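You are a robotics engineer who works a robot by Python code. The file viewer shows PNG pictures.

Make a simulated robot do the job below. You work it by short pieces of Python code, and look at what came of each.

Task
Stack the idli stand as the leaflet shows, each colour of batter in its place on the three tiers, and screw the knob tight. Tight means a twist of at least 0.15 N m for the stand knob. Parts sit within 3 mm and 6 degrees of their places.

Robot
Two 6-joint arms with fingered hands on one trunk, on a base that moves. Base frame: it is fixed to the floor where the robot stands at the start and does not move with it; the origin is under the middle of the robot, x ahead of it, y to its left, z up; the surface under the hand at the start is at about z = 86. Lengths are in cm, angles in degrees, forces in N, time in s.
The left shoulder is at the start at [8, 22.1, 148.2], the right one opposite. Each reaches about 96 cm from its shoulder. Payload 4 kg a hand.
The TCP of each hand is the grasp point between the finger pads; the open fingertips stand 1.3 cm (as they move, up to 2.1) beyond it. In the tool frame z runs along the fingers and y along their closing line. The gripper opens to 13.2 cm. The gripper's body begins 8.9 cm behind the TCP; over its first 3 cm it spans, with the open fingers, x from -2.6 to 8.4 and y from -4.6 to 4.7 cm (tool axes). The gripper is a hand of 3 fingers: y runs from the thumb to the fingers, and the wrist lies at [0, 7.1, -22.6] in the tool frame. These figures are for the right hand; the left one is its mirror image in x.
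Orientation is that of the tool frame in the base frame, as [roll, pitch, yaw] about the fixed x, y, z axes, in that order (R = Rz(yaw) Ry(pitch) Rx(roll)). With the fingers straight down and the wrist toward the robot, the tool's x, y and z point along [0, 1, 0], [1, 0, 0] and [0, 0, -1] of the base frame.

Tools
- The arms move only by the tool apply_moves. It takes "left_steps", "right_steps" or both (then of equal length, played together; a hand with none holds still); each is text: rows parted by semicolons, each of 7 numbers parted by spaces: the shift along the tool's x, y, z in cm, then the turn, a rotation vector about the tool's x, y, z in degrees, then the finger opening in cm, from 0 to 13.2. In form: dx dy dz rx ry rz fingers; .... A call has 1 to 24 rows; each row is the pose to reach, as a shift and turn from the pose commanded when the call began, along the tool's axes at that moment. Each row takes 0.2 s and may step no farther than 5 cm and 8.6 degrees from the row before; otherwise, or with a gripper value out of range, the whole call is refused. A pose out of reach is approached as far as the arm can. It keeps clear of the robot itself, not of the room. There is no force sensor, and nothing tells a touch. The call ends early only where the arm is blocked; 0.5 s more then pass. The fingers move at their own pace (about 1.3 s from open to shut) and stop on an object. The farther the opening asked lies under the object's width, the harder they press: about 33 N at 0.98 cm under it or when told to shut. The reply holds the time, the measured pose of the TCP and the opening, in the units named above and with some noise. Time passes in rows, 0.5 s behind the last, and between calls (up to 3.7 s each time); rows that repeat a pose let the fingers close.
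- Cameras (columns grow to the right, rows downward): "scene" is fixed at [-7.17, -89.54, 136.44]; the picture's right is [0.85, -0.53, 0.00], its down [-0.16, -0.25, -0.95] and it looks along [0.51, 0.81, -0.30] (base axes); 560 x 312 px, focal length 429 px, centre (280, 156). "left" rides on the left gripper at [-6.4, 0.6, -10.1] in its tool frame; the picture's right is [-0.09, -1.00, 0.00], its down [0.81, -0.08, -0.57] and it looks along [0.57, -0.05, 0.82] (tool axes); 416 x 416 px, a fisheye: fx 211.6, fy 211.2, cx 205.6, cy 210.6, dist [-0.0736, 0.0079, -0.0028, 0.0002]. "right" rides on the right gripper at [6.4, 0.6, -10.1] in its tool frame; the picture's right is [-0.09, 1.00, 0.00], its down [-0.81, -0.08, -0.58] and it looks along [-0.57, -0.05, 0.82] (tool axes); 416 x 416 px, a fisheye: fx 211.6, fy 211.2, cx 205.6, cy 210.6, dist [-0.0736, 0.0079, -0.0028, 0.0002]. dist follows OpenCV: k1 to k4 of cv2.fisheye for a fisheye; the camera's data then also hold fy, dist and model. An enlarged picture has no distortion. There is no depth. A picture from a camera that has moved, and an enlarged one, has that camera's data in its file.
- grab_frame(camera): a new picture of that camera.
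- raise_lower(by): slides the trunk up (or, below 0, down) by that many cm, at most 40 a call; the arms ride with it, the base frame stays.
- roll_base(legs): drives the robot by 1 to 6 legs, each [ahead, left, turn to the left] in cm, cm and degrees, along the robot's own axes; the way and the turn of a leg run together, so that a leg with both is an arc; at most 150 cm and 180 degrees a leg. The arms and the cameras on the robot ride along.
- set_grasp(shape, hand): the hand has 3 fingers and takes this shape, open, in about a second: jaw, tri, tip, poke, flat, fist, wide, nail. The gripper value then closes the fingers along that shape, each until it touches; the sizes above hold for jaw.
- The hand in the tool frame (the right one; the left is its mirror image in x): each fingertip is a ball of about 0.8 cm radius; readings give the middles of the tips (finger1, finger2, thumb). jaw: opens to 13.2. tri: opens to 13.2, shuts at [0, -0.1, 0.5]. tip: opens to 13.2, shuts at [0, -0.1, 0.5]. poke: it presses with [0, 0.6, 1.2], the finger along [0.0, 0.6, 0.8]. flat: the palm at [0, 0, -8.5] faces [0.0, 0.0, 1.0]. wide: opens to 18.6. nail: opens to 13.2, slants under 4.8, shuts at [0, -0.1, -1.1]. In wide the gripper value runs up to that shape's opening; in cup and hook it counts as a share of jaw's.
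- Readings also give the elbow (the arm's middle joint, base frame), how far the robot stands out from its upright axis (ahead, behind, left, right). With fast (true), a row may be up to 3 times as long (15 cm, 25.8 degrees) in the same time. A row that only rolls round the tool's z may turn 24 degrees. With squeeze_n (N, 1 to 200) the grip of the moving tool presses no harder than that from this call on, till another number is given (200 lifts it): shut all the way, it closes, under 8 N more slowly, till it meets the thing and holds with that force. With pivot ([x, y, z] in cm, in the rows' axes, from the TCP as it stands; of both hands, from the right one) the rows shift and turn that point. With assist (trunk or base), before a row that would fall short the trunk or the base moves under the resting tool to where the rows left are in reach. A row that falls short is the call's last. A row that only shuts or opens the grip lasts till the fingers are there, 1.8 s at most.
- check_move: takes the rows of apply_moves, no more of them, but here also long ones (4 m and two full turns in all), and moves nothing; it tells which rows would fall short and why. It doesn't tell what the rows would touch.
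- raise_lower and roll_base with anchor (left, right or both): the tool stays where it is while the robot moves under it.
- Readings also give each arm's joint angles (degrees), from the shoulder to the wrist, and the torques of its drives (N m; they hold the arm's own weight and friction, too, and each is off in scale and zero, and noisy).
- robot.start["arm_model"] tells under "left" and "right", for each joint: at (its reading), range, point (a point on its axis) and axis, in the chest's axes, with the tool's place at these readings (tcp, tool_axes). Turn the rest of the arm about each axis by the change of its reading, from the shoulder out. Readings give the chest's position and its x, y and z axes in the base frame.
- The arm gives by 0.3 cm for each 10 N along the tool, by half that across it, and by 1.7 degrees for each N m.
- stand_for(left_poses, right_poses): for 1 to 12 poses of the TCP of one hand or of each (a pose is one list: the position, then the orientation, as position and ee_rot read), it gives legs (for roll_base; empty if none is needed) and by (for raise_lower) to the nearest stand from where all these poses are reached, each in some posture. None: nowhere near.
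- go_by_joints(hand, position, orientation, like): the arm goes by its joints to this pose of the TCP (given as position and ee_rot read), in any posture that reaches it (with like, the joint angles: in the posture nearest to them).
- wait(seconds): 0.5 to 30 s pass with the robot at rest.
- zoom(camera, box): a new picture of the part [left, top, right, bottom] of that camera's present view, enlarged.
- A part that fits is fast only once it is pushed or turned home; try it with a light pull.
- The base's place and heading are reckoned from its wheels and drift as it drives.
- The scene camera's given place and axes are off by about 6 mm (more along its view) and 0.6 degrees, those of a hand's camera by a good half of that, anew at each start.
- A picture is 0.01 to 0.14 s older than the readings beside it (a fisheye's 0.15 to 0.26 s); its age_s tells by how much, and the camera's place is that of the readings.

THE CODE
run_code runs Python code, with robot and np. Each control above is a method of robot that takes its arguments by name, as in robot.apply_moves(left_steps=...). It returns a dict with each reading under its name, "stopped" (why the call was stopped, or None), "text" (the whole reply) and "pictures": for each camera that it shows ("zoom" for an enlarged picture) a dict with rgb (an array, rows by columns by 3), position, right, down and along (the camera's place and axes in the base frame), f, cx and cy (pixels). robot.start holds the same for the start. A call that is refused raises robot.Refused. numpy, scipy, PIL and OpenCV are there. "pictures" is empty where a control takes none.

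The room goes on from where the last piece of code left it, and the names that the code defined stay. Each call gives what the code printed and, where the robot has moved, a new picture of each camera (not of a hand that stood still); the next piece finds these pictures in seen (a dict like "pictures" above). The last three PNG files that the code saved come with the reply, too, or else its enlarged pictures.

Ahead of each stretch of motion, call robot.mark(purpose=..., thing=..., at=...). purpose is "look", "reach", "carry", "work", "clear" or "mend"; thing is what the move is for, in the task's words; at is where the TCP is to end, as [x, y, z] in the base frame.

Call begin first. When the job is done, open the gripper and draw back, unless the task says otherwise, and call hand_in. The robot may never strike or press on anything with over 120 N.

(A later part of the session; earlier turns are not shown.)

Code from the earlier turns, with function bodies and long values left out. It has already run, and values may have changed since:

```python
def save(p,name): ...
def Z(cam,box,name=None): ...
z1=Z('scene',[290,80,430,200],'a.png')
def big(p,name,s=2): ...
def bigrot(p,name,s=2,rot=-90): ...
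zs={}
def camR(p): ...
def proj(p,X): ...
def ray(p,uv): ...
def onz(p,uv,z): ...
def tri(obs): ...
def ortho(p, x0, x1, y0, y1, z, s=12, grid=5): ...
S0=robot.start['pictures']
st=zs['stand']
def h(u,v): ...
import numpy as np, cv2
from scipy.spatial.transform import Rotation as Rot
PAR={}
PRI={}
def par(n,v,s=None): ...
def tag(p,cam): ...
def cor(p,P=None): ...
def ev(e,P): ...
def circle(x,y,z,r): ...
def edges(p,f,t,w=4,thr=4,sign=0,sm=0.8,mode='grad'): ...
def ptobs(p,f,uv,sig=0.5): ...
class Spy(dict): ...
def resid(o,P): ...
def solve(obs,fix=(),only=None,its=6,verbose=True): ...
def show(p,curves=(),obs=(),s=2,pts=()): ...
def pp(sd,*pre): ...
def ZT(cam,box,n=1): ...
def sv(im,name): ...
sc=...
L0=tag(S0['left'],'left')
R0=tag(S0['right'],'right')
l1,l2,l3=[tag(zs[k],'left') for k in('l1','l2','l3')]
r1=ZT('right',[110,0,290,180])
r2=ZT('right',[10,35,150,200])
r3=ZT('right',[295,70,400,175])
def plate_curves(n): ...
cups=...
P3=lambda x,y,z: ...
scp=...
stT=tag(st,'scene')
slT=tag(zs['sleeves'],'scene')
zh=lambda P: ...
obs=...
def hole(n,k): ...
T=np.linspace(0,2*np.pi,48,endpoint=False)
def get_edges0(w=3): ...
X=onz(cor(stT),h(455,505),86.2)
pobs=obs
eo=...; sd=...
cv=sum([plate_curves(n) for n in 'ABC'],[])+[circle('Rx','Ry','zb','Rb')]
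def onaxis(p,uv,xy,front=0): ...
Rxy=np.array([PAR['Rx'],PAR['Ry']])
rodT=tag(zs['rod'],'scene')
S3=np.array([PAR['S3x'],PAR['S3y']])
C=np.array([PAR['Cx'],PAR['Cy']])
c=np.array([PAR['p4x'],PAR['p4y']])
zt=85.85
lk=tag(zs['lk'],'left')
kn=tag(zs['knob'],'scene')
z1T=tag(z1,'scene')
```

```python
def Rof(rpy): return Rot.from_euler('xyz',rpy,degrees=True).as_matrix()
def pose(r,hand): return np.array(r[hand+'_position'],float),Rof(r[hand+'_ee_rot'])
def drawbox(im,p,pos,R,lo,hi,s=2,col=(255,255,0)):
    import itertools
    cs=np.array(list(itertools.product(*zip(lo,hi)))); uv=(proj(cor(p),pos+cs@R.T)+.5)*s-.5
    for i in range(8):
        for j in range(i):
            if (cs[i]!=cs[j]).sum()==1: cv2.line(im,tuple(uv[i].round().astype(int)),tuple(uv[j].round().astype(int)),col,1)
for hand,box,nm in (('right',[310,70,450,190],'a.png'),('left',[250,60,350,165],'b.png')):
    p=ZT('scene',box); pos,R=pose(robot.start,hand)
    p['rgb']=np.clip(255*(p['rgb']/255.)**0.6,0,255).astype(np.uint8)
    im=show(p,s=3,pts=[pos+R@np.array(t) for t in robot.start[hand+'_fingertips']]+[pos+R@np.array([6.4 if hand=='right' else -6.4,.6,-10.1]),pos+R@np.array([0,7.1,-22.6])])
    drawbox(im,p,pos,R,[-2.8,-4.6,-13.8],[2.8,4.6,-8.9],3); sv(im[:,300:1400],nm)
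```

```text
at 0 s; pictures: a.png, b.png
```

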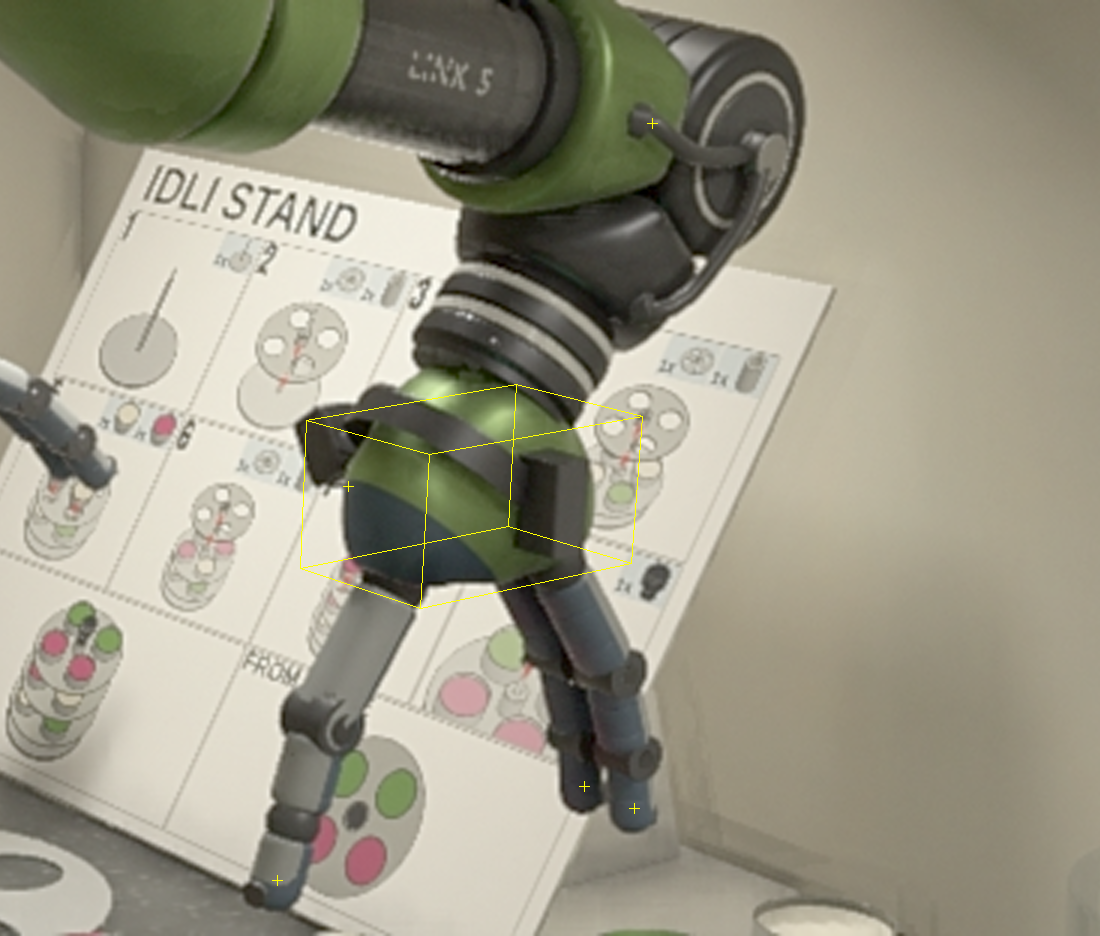

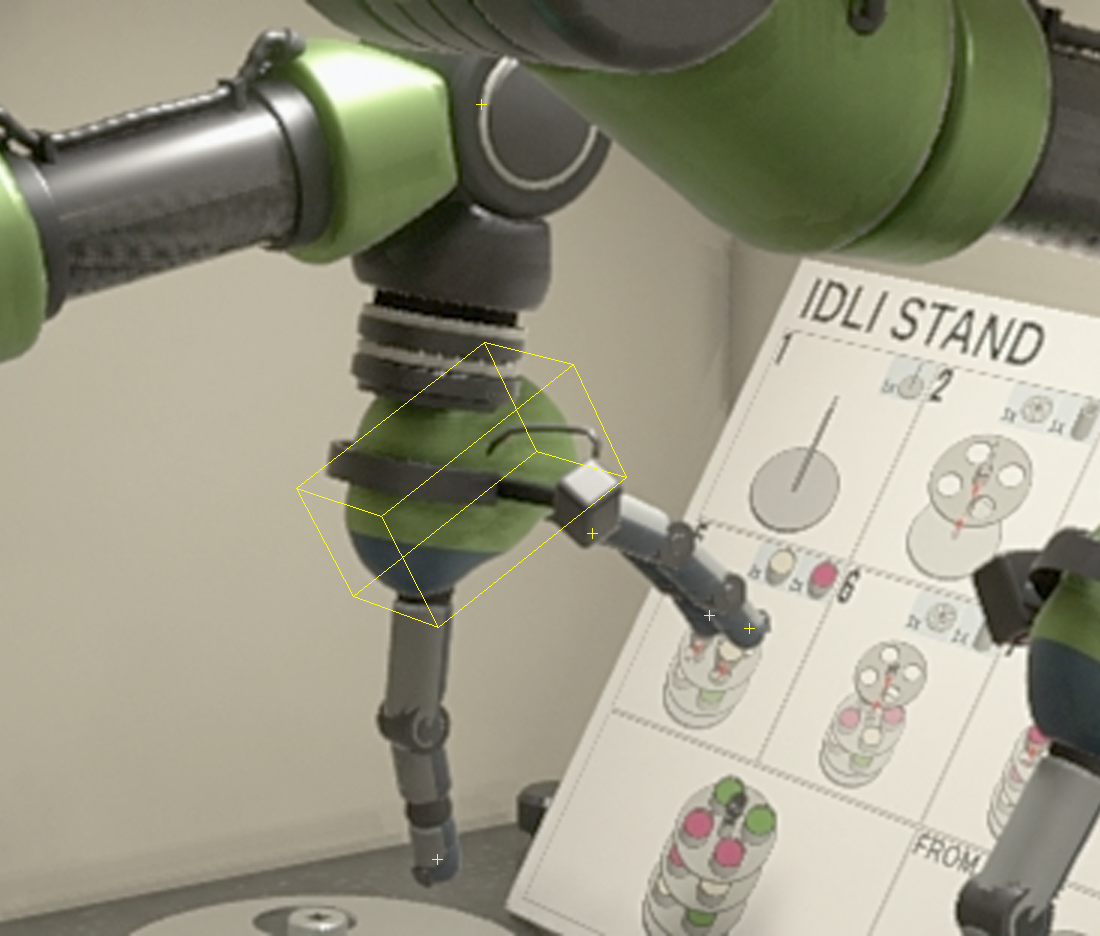

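```python
lib2=r'''
AM=robot.start['arm_model']
JI=[0,1,3,4,5,6]
def rodr(a,t):
    K=np.array([[0,-a[2],a[1]],[a[2],0,-a[0]],[-a[1],a[0],0]]); return np.eye(3)+np.sin(t)*K+(1-np.cos(t))*K@K
class Arm:
    def __init__(s,hand):
        m=AM[hand]; s.hand=hand; s.q0=np.array(m['at'])[JI]; s.lim=np.array(m['range'])[JI]
        s.pt=np.array(m['point'])[JI]; s.ax=np.array(m['axis'])[JI]; s.ax/=np.linalg.norm(s.ax,axis=1,keepdims=True)
        s.tcp=np.array(m['tcp']); u,_,vt=np.linalg.svd(np.array(m['tool_axes']).T); s.R=u@vt
    def fk(s,q,chest):
        R=np.eye(3); t=np.array(chest,float); pts=[]; axs=[]
        for i in range(6):
            p=R@s.pt[i]+t; a=R@s.ax[i]; pts.append(p); axs.append(a)
            Q=rodr(a,np.radians(q[i]-s.q0[i])); R=Q@R; t=Q@(t-p)+p
        return R@s.tcp+t,R@s.R,np.array(pts),np.array(axs)
    def ik(s,pos,R,q,chest,its=40,clip=True):
        q=np.array(q,float)
        for it in range(its):
            p,Rc,pts,axs=s.fk(q,chest); e=np.r_[pos-p,20*cv2.Rodrigues(R@Rc.T)[0].ravel()]
            if np.linalg.norm(e)<0.01: break
            J=np.r_[np.cross(axs,p-pts).T,20*axs.T]
            dq=np.degrees(J.T@np.linalg.solve(J@J.T+0.3*np.eye(6),e)); dq*=min(1,25/np.abs(dq).max())
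            q=q+dq
            if clip: q=np.clip(q,s.lim[:,0],s.lim[:,1])
        return q,np.linalg.norm(e)
    def margin(s,q): return np.minimum(q-s.lim[:,0],s.lim[:,1]-q)
    def any(s,pos,R,chest):
        # normal wrist branch (joint 6 negative), unclipped
        best=None
        for q5,q7 in ((0,0),(40,90),(-40,90),(40,-90),(-40,-90),(0,170),(0,-170)):
            q,e=s.ik(pos,R,[0,40,60,q5,-80,q7],chest,clip=False)
            q=(q+180)%360-180
            if e<0.05 and q[4]<0 and q[2]>0: return q
        return None
ARM={h:Arm(h) for h in('left','right')}
def Rg(hand,psi,th=0,rx=0):
    # psi: heading of tool y; th>0 leans the hand's body toward its camera side
    c,s=np.cos(np.radians(psi)),np.sin(np.radians(psi))
    R=np.array([[-s,c,0],[c,s,0],[0,0,-1.]]).T
    sg=-1 if hand=='right' else 1
    return R@rodr(np.array([0,1.,0]),np.radians(sg*th))@rodr(np.array([1.,0,0]),np.radians(rx))
'''
exec(lib2)
print(Rg('left',0,22)[:,2],Rg('right',0,22)[:,2])
def table(hand,pt,th,chest,psis=range(-180,180,15)):
    out=[]
    for psi in psis:
        R=Rg(hand,psi,th); q=ARM[hand].any(np.array(pt)-0.5*R[:,2],R,chest)
        if q is not None and ARM[hand].margin(q).min()>2: out.append(psi)
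    return out
for chest in ([0.9,0,148],[6.9,0,148],[6.9,0,138]):
    print('chest',chest)
    for n,hand,pt,th in (('S1','left',(39.5,45.6,88),22),('S3','left',(39.5,35,88),22),('A','left',(67.1,17.6,87.3),22),('B','left',(69.6,35.8,87.3),22),('B','left',(69.6,35.8,87.3),0),('C','left',(51.4,38,87.3),0),('rodhi','left',(46,18.8,106),22),('rodlo','left',(46,18.8,88.3),22),('rodhi0','left',(46,18.8,106),0),('knob','left',(85.3,41.9,88.5),22),('rodR','right',(46,18.8,90),0),('rodRhi','right',(46,18.8,104),0),('c4','right',(90,-10.8,88.4),20),('c4','right',(90,-10.8,88.4),-20),('g4','right',(82.2,-9.8,88.4),0)):
        print(n,th,table(hand,pt,th,chest))
```

```text
[ 0.    0.37 -0.93] [ 0.   -0.37 -0.93]
chest [0.9, 0, 148]
S1 22 [-180, -165, -150, -120, -105, -90, -75, -60, -45, -30, 135, 150, 165]
S3 22 [-180, -165, -135, -120, -105, -90, -75, -60, -45, 120, 135, 150, 165]
A 22 [-165, -150, -135, -120, -105, -90, -75, -60, -45, 135, 150, 165]
B 22 [-180, -165, -150, -135, -120, -105, -90, -75, -60, -45]
B 0 [-180, -150, -135, -120, -105, 120, 135, 150, 165]
C 0 [-180, -150, -135, -120, -105, -90, -75, -60, -45, 90, 105, 120, 135, 150, 165]
rodhi 22 [-165, -150, -135, -120, -105, -90, 135, 150]
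rodlo 22 [-165, -150, -135, -120, -105, -90, -75, 90, 105, 120, 135, 150, 165]
rodhi0 0 [-165, -150, -135, -120, 105, 120, 135, 150]
knob 22 []
rodR 0 [-180, -165, -150, -120, -105, -90, -75, -60, -45, -30, -15, 0, 15, 45, 60, 75, 90, 105, 120, 135, 150, 165]
rodRhi 0 [-180, -165, -150, -120, -105, -90, -75, -60, -45, 135, 150, 165]
c4 20 []
c4 -20 []
g4 0 []
chest [6.9, 0, 148]
S1 22 [-180, -165, -150, -135, -105, -90, -75, -60, -45, -30, -15, 150, 165]
S3 22 [-180, -165, -150, -120, -105, -90, -75, -60, -45, 135, 150, 165]
A 22 [-165, -150, -135, -120, -105, -90, -75, -60, -45, 105, 120, 135, 150, 165]
B 22 [-180, -165, -150, -135, -120, -105, -90, -75, -60, -45, -30, -15, 150, 165]
B 0 [-180, -150, -135, -120, -105, -90, -75, -60, -45, 75, 90, 105, 120, 135, 150, 165]
C 0 [-180, -165, -135, -120, -105, -90, -75, -60, -45, 105, 120, 135, 150, 165]
rodhi 22 [-165, -150, -135, -120, -105, 135, 150]
rodlo 22 [-180, -150, -135, -120, -105, -90, -75, 105, 120, 135, 150, 165]
rodhi0 0 [-165, -150, -135, -120, 120, 135, 150]
knob 22 []
rodR 0 [-180, -165, -150, -120, -105, -90, -75, -60, -45, -30, -15, 120, 135, 150, 165]
rodRhi 0 [-180, -165, -150, -105, -90, -75, -60, -45, 150, 165]
c4 20 []
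c4 -20 []
g4 0 [-180]
chest [6.9, 0, 138]
S1 22 [-180, -165, -150, -120, -105, -90, -75, -60, -45, -30, 165]
S3 22 [-180, -165, -150, -120, -105, -90, -75, -60, 150, 165]
A 22 [-165, -150, -135, -120, -105, -90, -75, 90, 105, 120, 135, 150, 165]
B 22 [-180, -150, -135, -120, -105, -90, -75, -60, -45, 105, 120, 135, 150, 165]
B 0 [-180, -150, -135, -120, -105, -90, -75, -60, 90, 105, 120, 135, 150, 165]
C 0 [-180, -135, -120, -105, -90, -75, 120, 135, 150, 165]
rodhi 22 []
rodlo 22 [-165, -150, -135, -120, -105, -90, 120, 135, 150, 165]
rodhi0 0 []
knob 22 [-135, -120, -105, -90, -75]
rodR 0 [-180, -165, -150, -105, -90, -75, -60, -45, 150, 165]
rodRhi 0 [-180, -165, -150, -105, -90, -75, -60, 165]
c4 20 [135, 150]
c4 -20 [-135, -120]
g4 0 [-180, -150, -135, -120, -105, 120, 135, 150, 165]
at 0 s; pictures: none, as the robot has not moved
```

```python
pc=ZT('scene',[150,156,350,312]); im=dict(pc); pc['rgb']=np.clip(255*(pc['rgb']/255.)**0.55,0,255).astype(np.uint8)
q=cor(pc)
pts=[[x,48,z] for x in (36,38,40) for z in (80,70,60,50)]+[[x,-16,z] for x in (36,38,40) for z in (80,75,70)]
sv(show(pc,pts=pts),'a.png')
def rpy(R): return Rot.from_matrix(R).as_euler('xyz',degrees=True)
def P6(pos,R): return [float(v) for v in np.r_[pos,rpy(R)]]
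print(robot.stand_for(right_poses=[P6([90,-10.8,88.8],Rg('right',-135,-20))])['text'])
print(robot.stand_for(left_poses=[P6([85.3,41.9,88.8],Rg('left',-100,22))])['text'])
for dx in (4,5,6):
  for z in (158,143,138,133):
    chest=[0.9+dx,0,z]
    print(dx,z,'knob',table('left',(85.3,41.9,88.5),22,chest,range(-150,-60,15)),'c4',table('right',(90,-10.8,88.4),-20,chest,range(-165,-90,15)),'B',table('left',(69.6,35.8,87.3),0,chest,range(-165,-30,15)),'rodhi',table('left',(46,18.8,106),22,chest,range(-165,-30,15)),table('left',(46,18.8,106),0,chest,range(-165,-30,15)))
```

```text
legs: [[0.0, 0.0, 60.0]]
by: -30.0
legs: [[0.0, 15.0, 0.0], [0.0, 0.0, -30.0]]
by: -30.0
4 158 knob [] c4 [] B [-150, -135] rodhi [-165, -150, -135, -120, -105, -90] [-165, -150, -135, -120, -105]
4 143 knob [] c4 [] B [-150, -135, -120, -105, -90, -75, -60, -45] rodhi [-165, -105] [-165, -150, -135]
4 138 knob [-135, -120, -105, -90] c4 [] B [-150, -135, -120, -105, -90, -75, -60] rodhi [] []
4 133 knob [-150, -135, -120, -105, -90, -75] c4 [-135, -120] B [-150, -135, -120, -105, -90, -75] rodhi [] []
5 158 knob [] c4 [] B [-150, -135, -120] rodhi [-165, -150, -135, -120, -105, -90] [-165, -150, -135, -120, -105]
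5 143 knob [-120, -105] c4 [] B [-150, -135, -120, -105, -90, -75, -60, -45] rodhi [] [-165, -150, -135]
5 138 knob [-135, -120, -105, -90, -75] c4 [] B [-150, -135, -120, -105, -90, -75, -60] rodhi [] []
5 133 knob [-150, -135, -120, -105, -90, -75] c4 [-150, -135, -120, -105] B [-150, -135, -120, -105, -90, -75] rodhi [] []
6 158 knob [] c4 [] B [-150, -135, -120, -105] rodhi [-165, -150, -135, -120, -105, -90] [-165, -150, -135, -120, -105]
6 143 knob [-135, -120, -105, -90] c4 [] B [-150, -135, -120, -105, -90, -75, -60, -45] rodhi [] [-150, -135]
6 138 knob [-135, -120, -105, -90, -75] c4 [-135, -120] B [-150, -135, -120, -105, -90, -75, -60] rodhi [] []
6 133 knob [-150, -135, -120, -105, -90, -75] c4 [-150, -135, -120, -105] B [-150, -135, -120, -105, -90, -75] rodhi [] []
at 0 s; pictures: scene, a.png
```

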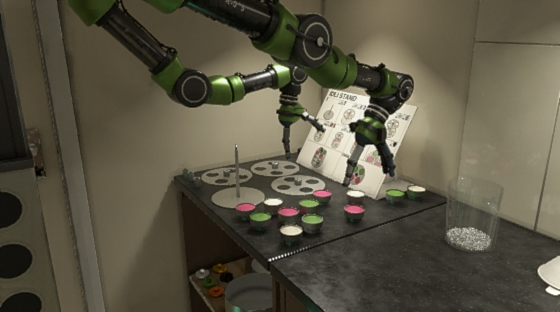

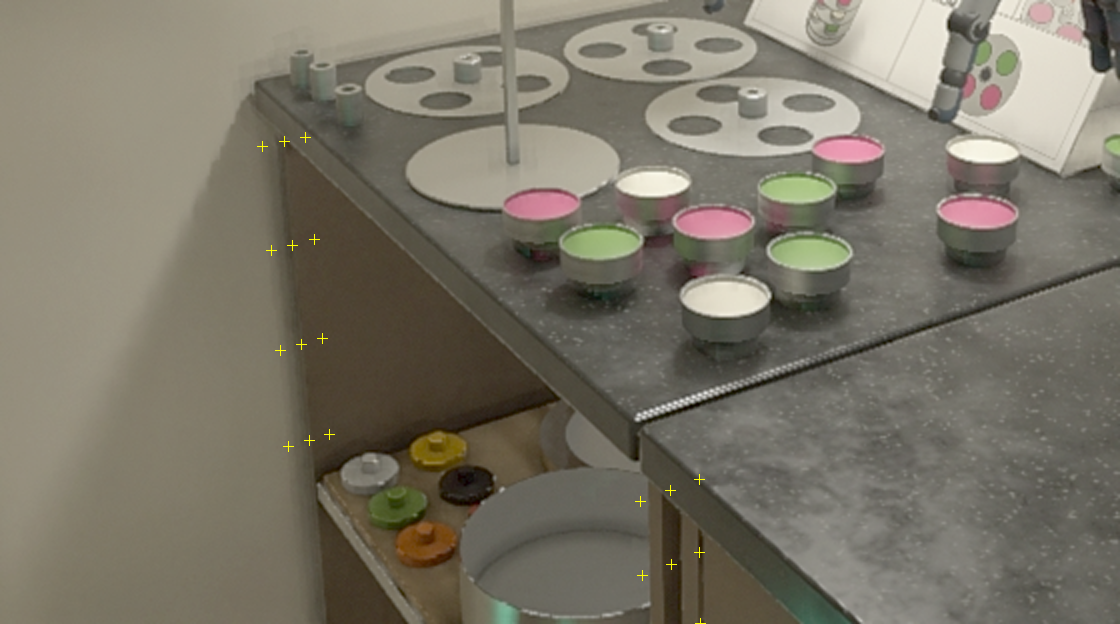

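```python
lib3=r'''
from scipy.spatial.transform import Slerp
ZT0=85.9
def hand_spheres(hand,w):
    m=1 if hand=='right' else -1; S=[]; yt=w/2+0.8
    for x,sg in ((1.2,1),(-1.2,1),(0,-1)):
        yk=max((3.2+yt)/2+0.9,3.4)
        ch=np.array([[x,sg*yt,0.7],[x,sg*(yt+0.45*max(yk-yt,0)+0.1),-1.8],[x,sg*yk,-4.6],[x,sg*3.3,-8.6]])
        for a,b,r in zip(ch[:-1],ch[1:],(0.85,1.0,1.05)):
            for t in (0,1/3,2/3): S.append([*(a+(b-a)*t),r])
    for x in (-1.5,0,1.5):
        for y in (-3.3,-1.65,0,1.65,3.3):
            for z in (-10.2,-12.5): S.append([x,y,z,1.35])
    for c in ([6.9,0.6,-10.8,1.9],[5,0.6,-11.8,1.1],[3.6,0.6,-12,1.0],[-2.9,1.8,-11,1.0],[-2.9,1.8,-12.8,1.0],[0,1.3,-15.6,3.2],[0,3.2,-17.9,3.6],[0,5,-20,3.9]): S.append([m*c[0],*c[1:]])
    return np.array(S)
def arm_spheres(hand,q,chest):
    p,R,pts,axs=ARM[hand].fk(q,chest); S=[]
    sh,el,wr=pts[1],pts[2],pts[4]
    for t in (0.4,0.55,0.7,0.85): S.append([*(sh+(el-sh)*t),4.8])
    for s in (-2.5,2.5): S.append([*(el+s*axs[2]),5.8]); S.append([*(wr+s*axs[4]),4.3])
    f0=pts[3]
    for t in (0,.2,.4,.6,.8): S.append([*(f0+(wr-f0)*t),4.6 if t<.1 else 3.9])
    return np.array(S)
def sd_cyl(P,x,y,r,z0,z1):
    a=np.hypot(P[:,0]-x,P[:,1]-y)-r; b=np.maximum(z0-P[:,2],P[:,2]-z1)
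    return np.minimum(np.maximum(a,b),0)+np.hypot(np.maximum(a,0),np.maximum(b,0))
def sd_box(P,c,R,hs):
    d=np.abs((P-c)@R)-hs; return np.linalg.norm(np.maximum(d,0),axis=1)+np.minimum(d.max(1),0)
_a=np.arctan2(14.7,26.5); _RL=Rot.from_euler('z',-0.7,degrees=True).as_matrix()@Rot.from_euler('y',_a).as_matrix()
W={}
def world_init():
    W.clear()
    for n in cups: W[n]=[(PAR[n+'x'],PAR[n+'y'],2.65,ZT0,ZT0+3.35)]
    for n in 'ABC': W[n]=[(PAR[n+'x'],PAR[n+'y'],8.72,ZT0,ZT0+.2),(PAR[n+'x'],PAR[n+'y'],1.2,ZT0,ZT0+2.1)]
    for n in ('S1','S2','S3'): W[n]=[(PAR[n+'x'],PAR[n+'y'],1.04,ZT0,ZT0+2.8)]
    W['rod']=[(PAR['Rx'],PAR['Ry'],.56,ZT0,101),(PAR['Rx'],PAR['Ry'],.3,ZT0,103)]
    W['base']=[(PAR['Rx'],PAR['Ry'],8,ZT0,86.3)]
    W['knob']=[(85.3,41.9,1.6,ZT0,89.4)]
    W['glass']=[(82,-38,7.5,ZT0,103)]
def clearance(S,skip=(),Wd=None):
    Wd=W if Wd is None else Wd
    P,r=S[:,:3],S[:,3]; out={}
    for n,cs in Wd.items():
        if n in skip: continue
        out[n]=min((sd_cyl(P,*c)-r).min() for c in cs)
    out['lwall']=(48.6-0.012*(P[:,0]-36)-P[:,1]-r).min(); out['bwall']=(98.1-P[:,0]-r).min()
    if 'table' not in skip: out['table']=(sd_box(P,np.array([75.5,0,ZT0-10]),np.eye(3),np.array([40,200,10]))-r).min()
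    out['leaflet']=(sd_box(P,np.array([87,15.9,99.3]),_RL,np.array([.25,21.3,15.3]))-r).min()
    out['leafback']=(sd_box(P,np.array([89,15.9,86.1]),np.eye(3),np.array([9.3,21.3,.25]))-r).min()
    return out
def body(hand,pos,R,w,q=None,chest=None,held=None):
    H=hand_spheres(hand,w); S=np.c_[pos+H[:,:3]@R.T,H[:,3]]
    if q is not None: S=np.r_[S,arm_spheres(hand,q,chest)]
    return S
def worst(d,k=2): return [(n,round(float(v),2)) for n,v in sorted(d.items(),key=lambda a:a[1])[:k]]
'''
exec(lib3); world_init()
print('glass',onz(cor(tag(S0['scene'],'scene')),np.array([468.,238]),86.5))
A0=42
HOLE=dict(BL=A0,FL=A0+90,FR=A0+180,BR=A0+270)
ZPL=[89.27,94.17,99.07]
def hole_xy(k): return np.array([PAR['Rx']+5.3*np.cos(np.radians(HOLE[k])),PAR['Ry']+5.3*np.sin(np.radians(HOLE[k]))])
def rng(l):
    if not l: return '-'
    o=[];s=l[0];pv=s
    for v in l[1:]:
        if v-pv>10: o.append((s,pv)); s=v
        pv=v
    o.append((s,pv)); return ' '.join('%d..%d'%a for a in o)
for z in (158,153):
  chest=[5.2,0,z]
  for hand in ('right','left'):
    for k in HOLE:
        res=[]
        for t in range(3):
            l=[]
            for psi in range(-180,180,10):
                R=Rg(hand,psi); ok=True
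                for dz in (0,5):
                    pos=np.r_[hole_xy(k),ZPL[t]+0.9+0.7+dz]
                    q=ARM[hand].any(pos,R,chest)
                    if q is None or ARM[hand].margin(q).min()<2: ok=False;break
                    Wd={'rod':W['rod'],'hub':[(PAR['Rx'],PAR['Ry'],1.2,ZT0,ZPL[t]+1.9)]}
                    if min(clearance(body(hand,pos,R,6.4),Wd=Wd).values())<0.5: ok=False;break
                if ok: l.append(psi)
            res.append(rng(l))
        print(z,hand,k,res)
```

```text
glass [ 80.38 -35.2   86.5 ]
158 right BL ['-90..-60 160..170', '-90..-30 130..170', '-90..-10 110..170']
158 right FL ['-180..-160 -110..-100', '-180..-140 -110..-100 0..0 160..170', '-180..-140 -110..-100 160..170']
158 right FR ['-90..-70 -20..-10 110..170', '-180..-170 -110..-20 120..170', '-180..-170 -110..-30 140..170']
158 right BR ['-180..-150 -120..-100', '-180..-150 -120..-80 -20..-20', '-180..-150 -120..-80']
158 left BL ['-90..-80 90..170', '-90..-80 80..170', '-90..-90 90..170']
158 left FL ['-170..-100 70..80', '-170..-100 90..100 160..170', '-170..-100 100..100 160..170']
158 left FR ['-90..-90 90..100 150..160', '-180..-170 -110..-100 90..160', '-180..-170 -110..-110 90..150']
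158 left BR ['-180..-170 -120..-100 60..80', '-180..-90 70..80', '-180..-100 80..80']
153 right BL ['-90..-30 160..170', '-90..-10 110..170', '-90..-30 130..170']
153 right FL ['-180..-160 -110..-100 0..0', '-180..-140 -110..-100 160..170', '-180..-140 -110..-100 160..170']
153 right FR ['-90..-70 -20..-20 120..170', '-180..-170 -110..-30 140..170', '-180..-170 -110..-40 150..170']
153 right BR ['-180..-150 -120..-100', '-180..-150 -120..-80', '-180..-150 -120..-80']
153 left BL ['-90..-80 90..170', '-90..-90 90..170', '100..170']
153 left FL ['-170..-100', '-170..-100 100..100 160..170', '-170..-100 160..170']
153 left FR ['90..100 150..160', '-180..-170 -110..-110 90..150', '-180..-170 90..150']
153 left BR ['-180..-170 -120..-100 70..80', '-180..-100 80..80', '-180..-110']
at 0 s; pictures: none, as the robot has not moved
```

```python
W['glass']=[(80.5,-35.2,7.5,ZT0,103)]
def scan(hand,pt,th,chest,w,skip,Wd=None,dzs=(0,5),cl=0.4,psis=range(-180,180,10)):
    l=[]
    for psi in psis:
        R=Rg(hand,psi,th); ok=True
        for dz in dzs:
            pos=np.array(pt)-0.7*R[:,2]+[0,0,dz]
            q=ARM[hand].any(pos,R,chest)
            if q is None or ARM[hand].margin(q).min()<2: ok=False;break
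            if min(clearance(body(hand,pos,R,w,q,chest),skip=skip,Wd=Wd).values())<cl: ok=False;break
        if ok: l.append(psi)
    return rng(l)
XY=lambda n:[PAR[n+'x'],PAR[n+'y']]
for z in (158,153):
    chest=[5.2,0,z]; print('z',z)
    for n,sk in (('S3',['S3']),('S2',['S3','S2','C']),('S1',['S1','S2','S3','C'])):
        print(n,[ (th,scan('left',XY(n)+[87.9],th,chest,3.4,sk)) for th in (0,12,22)])
    for n in 'CAB': print(n,[ (th,scan('left',XY(n)+[87.35],th,chest,3.8,[n])) for th in (0,22)])
    for zz in (88.3,98,107): print('rod',zz,[ (th,scan('left',[PAR['Rx'],PAR['Ry'],zz],th,chest,3,['base','rod'],dzs=(0,))) for th in (0,22)])
    print('c1 left',scan('left',XY('c1')+[88.4],0,chest,6.4,['c1']),'p1 left',scan('left',XY('p1')+[88.4],0,chest,6.4,['p1','c1']))
    for n in cups: print(n,scan('right',XY(n)+[88.4],0,chest,6.4,[n]),end=' | ')
    print()
for z in (140,135,130):
    chest=[5.2,0,z]; print('z',z)
    print('g4',[(th,scan('right',XY('g4')+[88.4],th,chest,6.4,['g4'])) for th in (0,10,20)])
    print('c4',[(th,scan('right',XY('c4')+[88.4],th,chest,6.4,['g4','c4'])) for th in (10,15,20,25)])
    Wd={'rod':W['rod'],'hub':[(PAR['Rx'],PAR['Ry'],1.2,ZT0,ZPL[0]+1.9)]}
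    for k in ('FR','BR'): print(k,[(th,scan('right',[*hole_xy(k),90.2],th,chest,6.4,[],Wd=Wd)) for th in (0,10,20)])
```

```text
z 158
S3 [(0, '-180..-160 -140..-40 90..170'), (12, '-180..-150 -130..-30 160..170'), (22, '-170..-150 -120..-30')]
S2 [(0, '-130..-120 -50..-30'), (12, '-50..-20'), (22, '-50..-20')]
S1 [(0, '-'), (12, '-30..-10'), (22, '-40..-10')]
C [(0, '-180..-170 -150..-30 150..170'), (22, '-')]
A [(0, '-170..-110 100..160'), (22, '-')]
B [(0, '-180..-180 -160..-120 150..170'), (22, '-')]
rod 88.3 [(0, '-180..-50 40..160'), (22, '-180..-180 -160..-40 60..170')]
rod 98 [(0, '-170..-80 70..160'), (22, '-180..-180 -160..-70 90..170')]
rod 107 [(0, '-170..-100 90..160'), (22, '-160..-80 110..170')]
c1 left -180..-130 30..70 110..140 170..170 p1 left -180..-130 40..70 120..140 160..170
p1 -180..-150 -40..-20 120..170 | p2 -140..-110 -30..-30 130..130 | p3 -180..-180 -120..-90 140..170 | p4 -180..-180 -160..-70 90..170 | g1 -170..-160 -130..-110 -60..-50 140..150 | g2 -170..-170 -130..-10 60..160 | g3 -170..-170 -130..-90 -50..-40 150..160 | g4 - | c1 -180..-160 -130..-130 -50..-20 110..170 | c2 -180..-170 -150..-50 80..170 | c3 - | c4 - | 
z 153
S3 [(0, '-180..-170 -140..-50 110..170'), (12, '-180..-160 -130..-40 160..170'), (22, '-170..-150 -120..-40')]
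S2 [(0, '-130..-120 -50..-40'), (12, '-50..-30'), (22, '-50..-30')]
S1 [(0, '-'), (12, '-30..-30'), (22, '-40..-20')]
C [(0, '-180..-170 -150..-50 150..170'), (22, '-')]
A [(0, '-170..-70 60..160'), (22, '-')]
B [(0, '-180..-180 -150..-90 130..170'), (22, '-')]
rod 88.3 [(0, '-170..-70 60..160'), (22, '-180..-180 -160..-60 80..170')]
rod 98 [(0, '-170..-100 80..160'), (22, '-160..-80 110..170')]
rod 107 [(0, '-170..-110 100..160'), (22, '-170..-90 120..160')]
c1 left -180..-130 50..70 110..140 170..170 p1 left -180..-130 50..70 120..140 160..170
p1 -180..-150 -40..-30 120..170 | p2 -140..-110 130..130 | p3 -180..-180 -120..-60 100..170 | p4 -180..-180 -160..-40 60..170 | g1 -170..-160 -130..-110 -60..-50 140..150 | g2 -170..-170 -130..-40 90..160 | g3 -130..-90 150..160 | g4 - | c1 -180..-160 -130..-130 -50..-30 110..170 | c2 -180..-170 -150..-60 100..170 | c3 -180..-170 -150..-110 140..170 | c4 - | 
z 140
g4 [(0, '-160..-140 150..160'), (10, '-160..-150 150..160'), (20, '150..160')]
c4 [(10, '-'), (15, '-'), (20, '-'), (25, '-')]
FR [(0, '-90..-70 150..170'), (10, '-180..-170 140..170'), (20, '-180..-170 130..170')]
BR [(0, '-180..-150 -120..-100'), (10, '-180..-150 -120..-80'), (20, '-180..-150 -120..-80')]
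z 135
g4 [(0, '-160..-140 150..160'), (10, '-160..-140 150..160'), (20, '-160..-160 150..160')]
c4 [(10, '-'), (15, '-'), (20, '140..140'), (25, '110..150')]
FR [(0, '-90..-70 160..170'), (10, '-180..-170 150..170'), (20, '-180..-170 140..170')]
BR [(0, '-180..-150 -120..-100'), (10, '-180..-150 -120..-80'), (20, '-180..-150 -110..-80')]
z 130
g4 [(0, '-160..-140 150..160'), (10, '-160..-140 150..160'), (20, '-160..-140 150..160')]
c4 [(10, '-'), (15, '130..160'), (20, '110..170'), (25, '100..170')]
FR [(0, '-90..-70 170..170'), (10, '-180..-170 160..170'), (20, '-180..-170 150..170')]
BR [(0, '-180..-150 -120..-100'), (10, '-180..-150 -110..-80'), (20, '-180..-150 -110..-80')]
at 0 s; pictures: none, as the robot has not moved
```

```python
robot.mark(purpose='reach',thing='first spacer sleeve of the idli stand',at=[39.5,35.0,88.5])
r=robot.raise_lower(by=7); print(r['text'])
r=robot.roll_base(legs=[[4,0,0]]); print(r['text'])
LAST=r
```

```text
t: 1.3
left_position: [72.77, 22.05, 105.59]
left_ee_rot: [151.3, -0.1, 90.0]
left_grip_width: 13.2
left_shape: jaw
left_fingertips: [[-1.22, 7.39, 0.52], [1.22, 7.39, 0.5], [0.07, -7.6, 0.4]]
left_joint angles: [0.0, 36.6, 0.0, 62.8, 0.0, -110.7, 0.0]
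left_joint torques: [-0.11, 20.12, 0.64, 7.8, 0.15, -0.02, 0.02]
left_elbow: [33.37, 22.01, 127.42]
right_position: [67.71, -13.47, 105.41]
right_ee_rot: [-179.8, 0.0, 90.0]
right_grip_width: 13.2
right_shape: jaw
right_fingertips: [[1.17, 7.4, 0.47], [-1.14, 7.41, 0.57], [0.05, -7.49, 0.42]]
right_joint angles: [-7.4, 61.4, 0.0, 14.2, 5.2, -115.2, 8.0]
right_joint torques: [0.88, 29.67, 0.04, 7.57, 0.25, -0.43, 0.01]
right_elbow: [42.61, -17.65, 140.71]
trunk travel left (down, up): [-80.4, 3.6]
robot x, y, heading: [0.15, 0.29, -0.2]
stands out: [80.7, 29.0, 29.3, 30.1]
chest position: [0.6, 0.07, 155.14]
chest axes: [[1.0, 0.0, -0.0036], [0.0, 1.0, -0.0002], [0.0036, 0.0002, 1.0]]
t: 3.1
left_position: [76.72, 21.98, 105.85]
left_ee_rot: [151.3, -0.1, 89.9]
left_grip_width: 13.2
left_shape: jaw
left_fingertips: [[-1.22, 7.39, 0.52], [1.22, 7.39, 0.5], [0.07, -7.6, 0.4]]
left_joint angles: [0.0, 36.5, 0.0, 63.3, 0.0, -110.9, 0.0]
left_joint torques: [-0.15, 20.59, 0.55, 7.98, 0.15, 0.06, 0.04]
left_elbow: [37.23, 22.01, 127.31]
right_position: [71.68, -13.66, 105.5]
right_ee_rot: [-179.9, 0.0, 89.9]
right_grip_width: 13.2
right_shape: jaw
right_fingertips: [[1.17, 7.4, 0.47], [-1.14, 7.41, 0.57], [0.05, -7.49, 0.42]]
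right_joint angles: [-7.4, 61.3, 0.0, 14.5, 5.2, -115.4, 8.0]
right_joint torques: [0.29, 29.07, -0.01, 7.68, 0.16, -0.43, 0.02]
right_elbow: [46.13, -17.66, 140.45]
trunk travel left (down, up): [-80.3, 3.7]
robot x, y, heading: [3.6, -0.03, 0.1]
stands out: [80.6, 29.0, 29.3, 30.1]
chest position: [4.54, 0.03, 155.05]
chest axes: [[1.0, -0.0022, -0.003], [0.0022, 1.0, -0.0003], [0.003, 0.0003, 1.0]]
at 3 s; pictures: scene, right, left
```

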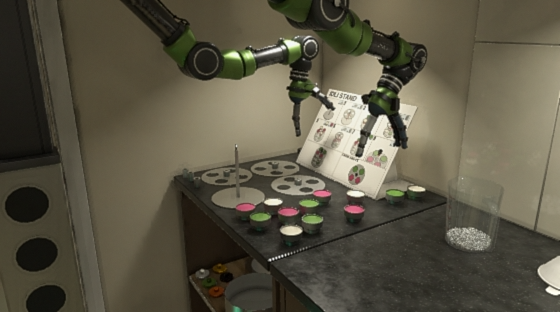

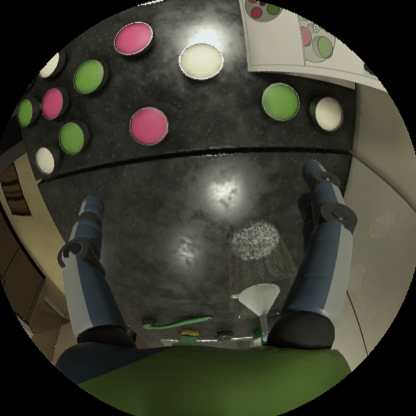

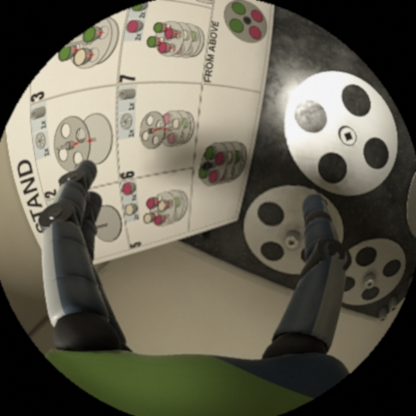

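```python
bigrot(Z('left',[45,5,125,85]),'a.png')
bigrot(Z('left',[120,170,195,245]),'b.png')
big(Z('scene',[320,88,420,145]),'c.png')
```

```text
at 3 s; pictures: a.png, b.png, c.png
```

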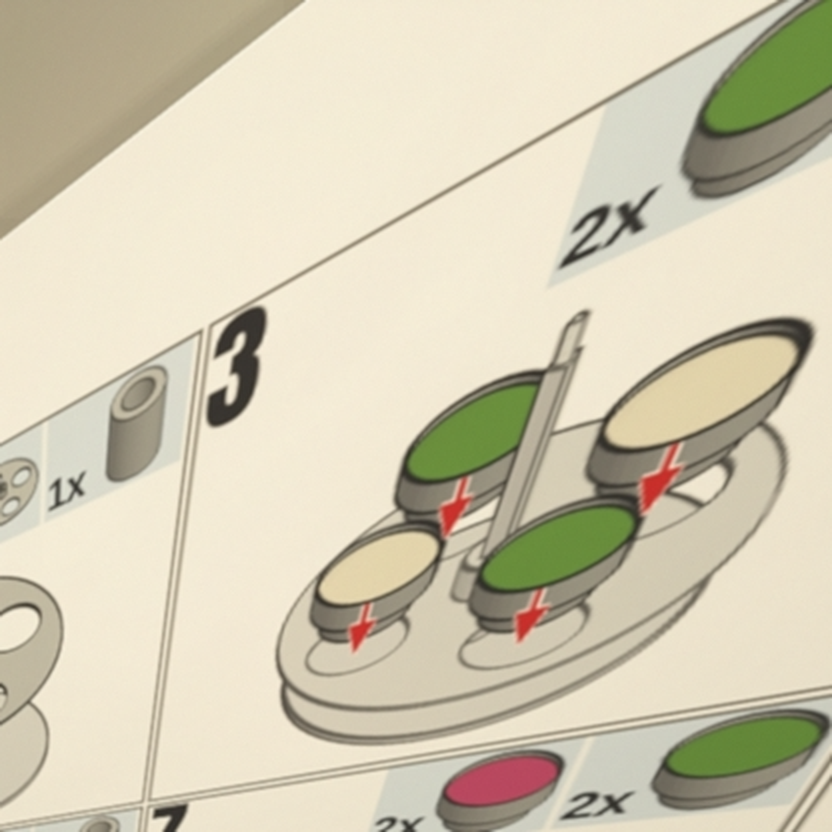

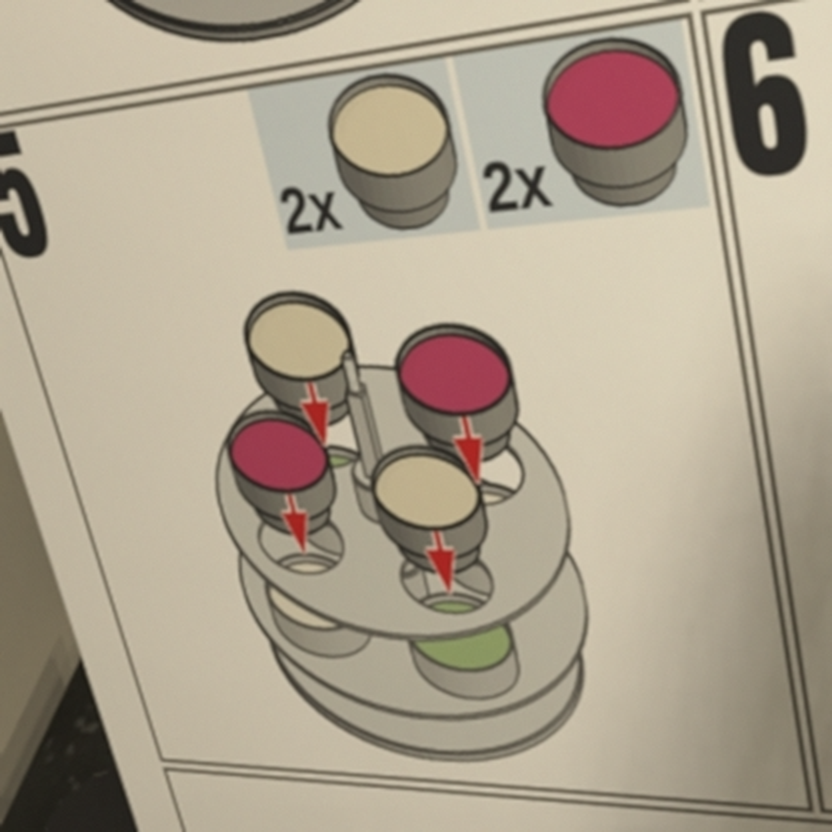

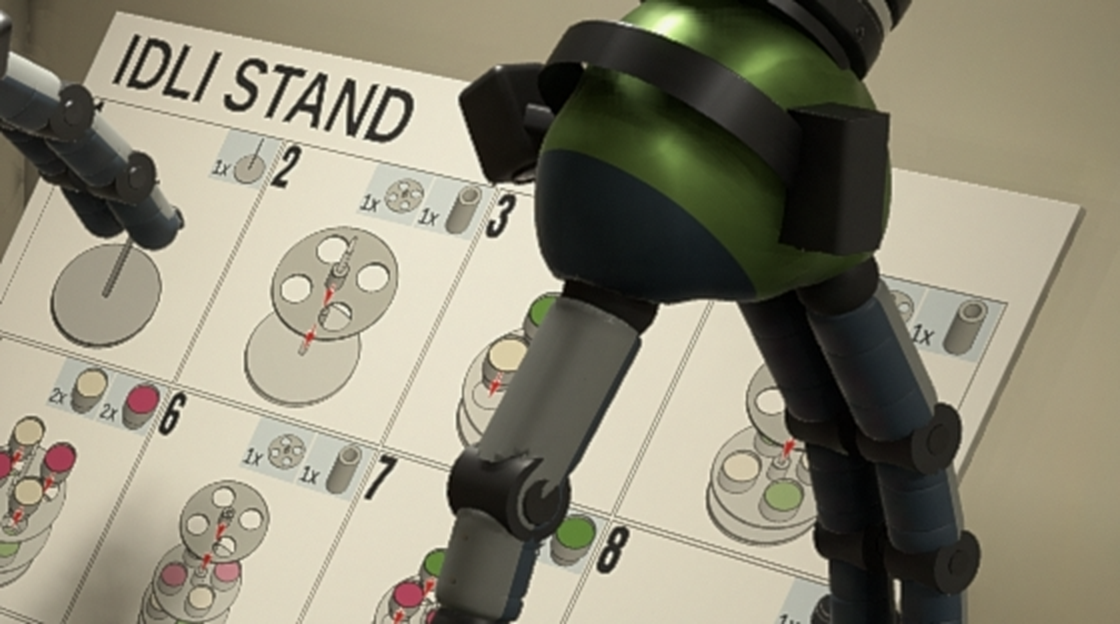

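```python
lib4=r'''
def eul(hand,R,near=None):
    D=np.array([[0,1,0],[1,0,0],[0,0,-1.]]).T
    a=Rot.from_matrix(D.T@R).as_euler('ZYX',degrees=True)
    psi=-a[0]; th=a[1]*(-1 if hand=='right' else 1)
    if near is not None: psi+=360*round((near-psi)/360)
    return np.array([psi,th,a[2]])
CMD={}; GRIP={'left':13.2,'right':13.2}; LOG=[]
def sync(r,hands=('left','right'),k=1.0):
    for hd in hands:
        p,R=pose(r,hd); s=np.r_[p,eul(hd,R,CMD[hd][3] if hd in CMD else None)]
        CMD[hd]=s if hd not in CMD else CMD[hd]+k*(s-CMD[hd])
def joints(hd,r=None): return np.array((r or LAST)[hd+'_joint angles'])[JI]
def chest_now(): return np.array(LAST['chest position'])+[0.17,0,-0.3]
def SR(hd,s): return Rg(hd,*s[3:6])
def at(hd,pt,psi,th=0,rx=0,tip=0.7):
    return np.r_[np.array(pt,float)-tip*Rg(hd,psi,th,rx)[:,2],psi,th,rx]
def path(hd,wps,v=20,w=38,acc=30,blend=4,vend=None,start=None,g0=None,n=None):
    # wps: (state6, grip[, blend[, speed]]) ; returns one state7 for each 0.2 s row
    pts=[np.r_[CMD[hd] if start is None else start,GRIP[hd] if g0 is None else g0]]; bl=[0]; sp=[v]
    for a in wps:
        pts.append(np.r_[a[0],pts[-1][6] if a[1] is None else a[1]]); bl.append(a[2] if len(a)>2 and a[2] is not None else blend); sp.append(a[3] if len(a)>3 else v)
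    def dist(a,b):
        return max(np.linalg.norm(a[:3]-b[:3]),np.linalg.norm(cv2.Rodrigues(SR(hd,a).T@SR(hd,b))[0])*57.3*v/w if np.abs(a[3:6]-b[3:6]).max()<60 else np.linalg.norm(a[3:6]-b[3:6])*v/w,1e-6)
    D=[];V=[]; cur=pts[0]
    for i in range(1,len(pts)):
        if i<len(pts)-1:
            d0,d1=dist(pts[i-1],pts[i]),dist(pts[i],pts[i+1])
            f0=min(bl[i]/d0,0.5 if i>1 else 0.9); f1=min(bl[i]/d1,0.5 if i<len(pts)-2 else 0.9)
            a=pts[i]+(pts[i-1]-pts[i])*f0; b=pts[i]+(pts[i+1]-pts[i])*f1
        else: a=pts[i]
        for t in np.linspace(0,1,40,endpoint=False): D.append(cur+(a-cur)*t); V.append(sp[i])
        if i<len(pts)-1:
            for t in np.linspace(0,1,30,endpoint=False): D.append((1-t)**2*a+2*t*(1-t)*pts[i]+t*t*b); V.append(sp[i]+(sp[i+1]-sp[i])*t)
            cur=b
    D.append(pts[-1]); V.append(sp[-1]); D=np.array(D); V=np.array(V,float)
    ds=np.array([dist(a,b) for a,b in zip(D[:-1],D[1:])]); V[0]=0.5; V[-1]=0.5
    for i in range(len(ds)): V[i+1]=min(V[i+1],np.sqrt(V[i]**2+2*acc*ds[i]))
    for i in range(len(ds))[::-1]: V[i]=min(V[i],np.sqrt(V[i+1]**2+2*acc*ds[i]))
    T=np.r_[0,np.cumsum(ds/(0.5*(V[1:]+V[:-1])))]; N=max(1,int(np.ceil(T[-1]/0.2)),n or 0)
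    tt=np.arange(1,N+1)/N*T[-1]
    return np.stack([np.interp(tt,T,D[:,k]) for k in range(7)],1)
def check(hd,rows,skip=(),held=None,chest=None,q=None,other=True,quiet=False):
    chest=chest_now() if chest is None else chest
    q=joints(hd) if q is None else q; wm=1e9; wc={}; we=0; wj=None; dq=0
    od='left' if hd=='right' else 'right'
    So=body(od,CMD[od][:3],SR(od,CMD[od]),GRIP[od],joints(od),chest_now()) if other is True else other
    rr=np.array([a for p0,p1 in zip(rows[:-1],rows[1:]) for a in (p0,(p0+p1)/2)]+[rows[-1]])
    for i,s in enumerate(rr):
        R=SR(hd,s); q1,e=ARM[hd].ik(s[:3],R,q,chest,clip=False); we=max(we,e)
        if i: dq=max(dq,np.abs(q1-q).max()*2)
        q=q1; m=ARM[hd].margin(q)
        if m.min()<wm: wm=m.min(); wj=(i/2,'j%d'%(JI[m.argmin()]+1))
        S=body(hd,s[:3],R,max(s[6],held[0] if held else 0),q,chest)
        c=clearance(S,skip)
        if So is not None and So is not False: c['arm']=(np.linalg.norm(S[:,None,:3]-So[None,:,:3],axis=-1)-S[:,None,3]-So[None,:,3]).min()
        if held:
            Hs=held[1]+np.r_[s[:3]+0.7*R[:,2],0]
            for k,vv in clearance(Hs,tuple(skip)+('table',)).items(): c['held-'+k]=vv
            if So is not None and So is not False: c['held-arm']=(np.linalg.norm(Hs[:,None,:3]-So[None,:,:3],axis=-1)-Hs[:,None,3]-So[None,:,3]).min()
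        for k,vv in c.items():
            if k not in wc or vv<wc[k][0]: wc[k]=(round(float(vv),2),i/2)
    if not quiet: print(hd,len(rows),'rows; ik err %.2f; joint margin %.1f'%(we,wm),wj,'dq/row %.0f'%dq,'q',q.round(0),sorted(wc.items(),key=lambda a:a[1][0])[:5])
    return q,we,wm,wc
def fmt(hd,rows):
    p0=CMD[hd][:3]; R0=SR(hd,CMD[hd]); out=[]
    for s in rows:
        out.append(' '.join('%.3f'%x for x in np.r_[R0.T@(s[:3]-p0),Rot.from_matrix(R0.T@SR(hd,s)).as_rotvec(degrees=True),np.clip(s[6],0,13.2)]))
    return '; '.join(out)
def report(r,hd):
    p,R=pose(r,hd); s=np.r_[p,eul(hd,R,CMD[hd][3])]
    print('t',r['t'],hd,'at',s.round(2),'off',(s-CMD[hd]).round(2),'grip',r[hd+'_grip_width'],'tips',r[hd+'_fingertips'],'q',r[hd+'_joint angles'],'tq',r[hd+'_joint torques'],'chest',r['chest position'],'stopped',r['stopped'])
def go(k=0.0,**kw):
    global LAST
    hs={hd:np.array(kw.pop(hd)) for hd in('left','right') if hd in kw}
    N=max(len(v) for v in hs.values())
    for hd in hs: hs[hd]=np.r_[hs[hd],np.repeat(hs[hd][-1:],N-len(hs[hd]),0)]
    for i in range(0,N,24):
        r=robot.apply_moves(**{hd+'_steps':fmt(hd,v[i:i+24]) for hd,v in hs.items()},**kw); LAST=r; LOG.append(r)
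        for hd,v in hs.items(): CMD[hd]=v[i:i+24][-1][:6].copy(); GRIP[hd]=float(v[i:i+24][-1][6]); report(r,hd)
        if r['stopped']: print(r['text']); raise RuntimeError('stopped')
    if k: sync(r,tuple(hs),k)
    return r
def grip(hd,g,n=1): return np.repeat(np.r_[CMD[hd],g][None],n,0)
def ring(r,z,rad,n=24): return [[(r-rad)*np.cos(a),(r-rad)*np.sin(a),z,rad] for a in np.linspace(0,2*np.pi,n,endpoint=False)]
H_CUP=(5.2,np.array(ring(2.65,0.4,.4)+ring(2.65,-.4,.4)+ring(2.05,-2.1,.4)))
H_PL=(2.3,np.array(ring(8.72,-1.35,.15,72)))
H_SL=(2.0,np.array([[0,0,-1.0,1.04]]))
def box_for(p,pts,mg=6,aspect=None):
    uv=proj(cor(p),np.array(pts)); lo=uv.min(0)-mg; hi=uv.max(0)+mg; H,Wd=p['rgb'].shape[:2]
    return [max(lo[0],0),max(lo[1],0),min(hi[0],Wd),min(hi[1],H)]
def frame(cam): return tag(robot.grab_frame(camera=cam)['pictures'][cam],cam)
def ZC(cam,X,size,n=1):
    # enlarged picture about the point X, size in pixels of the camera
    p=frame(cam); u=proj(cor(p),np.array(X,float)); H,Wd=p['rgb'].shape[:2]; a=size/2; b=a*H/Wd
    u=np.clip(u,[a,b],[Wd-a,H-b]); return ZT(cam,[u[0]-a,u[1]-b,u[0]+a,u[1]+b],n)
'''
exec(lib4)
_tag=tag
def tag(p,cam):
    p=_tag(p,cam)
    if p['shot'] and PRI[p['shot']+'_p0'][1]==0.04:
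        for i in range(3): PRI[f"{p['shot']}_p{i}"]=(0,0.07); PRI[f"{p['shot']}_r{i}"]=(0,0.07)
    return p
for s in ('s0','s1'):
    for i in range(3): PRI[f'{s}_p{i}']=(0,0.14); PRI[f'{s}_r{i}']=(0,0.12)
sync(LAST); print(CMD, ARM['left'].fk(joints('left'),chest_now())[0], ARM['right'].fk(joints('right'),chest_now())[0])
def plate_obs(p,n,w=3,zp='zp'):
    cs=plate_curves(n); return [edges(p,cs[0],T,w=w,sign=-1)]+[edges(p,c,T[::2],w=w,sign=1) for c in cs[1:]]
def cup_obs(p,ns,w=2): return [edges(p,circle(n+'x',n+'y','zc','rcm'),T,w=w,mode='ridge',thr=2,sm=0.7) for n in ns]
la=ZT('left',[280,65,405,200]); lb=ZT('left',[240,180,345,285]); L1=frame('left')
ra=ZT('right',[105,15,235,150]); rb=ZT('right',[15,50,115,180]); rc=ZT('right',[255,70,350,145])
OBS=pobs+eo
for w in (5,2):
    new=plate_obs(la,'A',w)+plate_obs(lb,'B',w)+plate_obs(L1,'C',2)+cup_obs(ra,['p3','c3','p4'],min(w,3))+cup_obs(rb,['g2','g3','p2','c2'],min(w,3))+cup_obs(rc,['g4','c4'],min(w,3))
    sd=solve(OBS+new)
OBS+=new; pp(sd,'R','S','z','left','right','s2','s3','C')
sv(show(rb,[],new),'a.png')
world_init(); W['glass']=[(80.5,-35.2,7.5,ZT0,103)]
tgt=at('left',XY('S3')+[93.0],-93,20)
rows=path('left',[(np.r_[60,31,107,-55,10,-12],9,10),(np.r_[41,35,101,-93,20,0],4.2,5),(tgt,4.0)],v=22,w=40)
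check('left',rows); print(robot.check_move(left_steps=fmt('left',rows))['text'])
```

```text
{'left': array([ 76.72,  21.98, 105.85,  -0.1 ,   0.1 , -28.7 ]), 'right': array([ 71.68, -13.66, 105.5 ,  -0.1 ,  -0.  ,   0.1 ])} [ 76.74  22.09 106.08] [ 71.66 -13.49 105.71]
median |res| px 0.18 n 2858
median |res| px 0.15 n 2888
Ca=44.28(0.20)  Cx=51.15(0.28)  Cy=37.93(0.33)  Rb=7.99(0.04)  Rp=8.71(0.04)  Rx=45.69(0.27)  Ry=18.63(0.28)  S1x=39.21(0.32)  S1y=45.46(0.38)  S2x=39.52(0.31)  S2y=41.39(0.36)  S3x=39.20(0.30)  S3y=34.85(0.33)  left_p0=0.19(0.24)  left_p1=-0.18(0.23)  left_p2=0.31(0.24)  left_r0=-0.20(0.11)  left_r1=0.30(0.12)  left_r2=-0.02(0.15)  right_p0=0.04(0.25)  right_p1=0.11(0.26)  right_p2=-0.10(0.20)  right_r0=-0.43(0.12)  right_r1=0.01(0.13)  right_r2=0.20(0.16)  s2_p0=-0.03(0.06)  s2_p1=-0.05(0.06)  s2_p2=0.10(0.06)  s2_r0=-0.01(0.06)  s2_r1=0.04(0.06)  s2_r2=0.04(0.06)  s3_p0=0.05(0.06)  s3_p1=-0.00(0.06)  s3_p2=-0.01(0.06)  s3_r0=-0.04(0.07)  s3_r1=-0.03(0.06)  s3_r2=0.00(0.06)  zb=86.38(0.20)  zc=89.37(0.23)  zp=86.18(0.20)  zs=88.74(0.20)
left 17 rows; ik err 0.01; joint margin -6.5 (5.0, 'j6') dq/row 13 q [ 18. -28. 116. -36. -60. -93.] [('S3', (3.51, 16.0)), ('S2', (4.23, 16.0)), ('table', (5.84, 16.0)), ('C', (6.71, 16.0)), ('leaflet', (6.91, 0.0))]
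left hand would fall short: row 4, 5, 6, 7, 8, 9, 10, 11, 12, 13, 15, 16, 17 (row 4: joint 5 at its end (1 is at the shoulder); short by 2.6 cm and 8.0 degrees; the last pose is in reach with the trunk moved by -20.0 cm; with assist the robot looks for a place from which the rows are in reach)
left fingertips at the last pose, as now bent (base frame): [[37.5, 27.5, 92.8], [39.8, 27.3, 93.6], [39.4, 42.3, 93.3]]
at 3 s; pictures: scene, a.png
```

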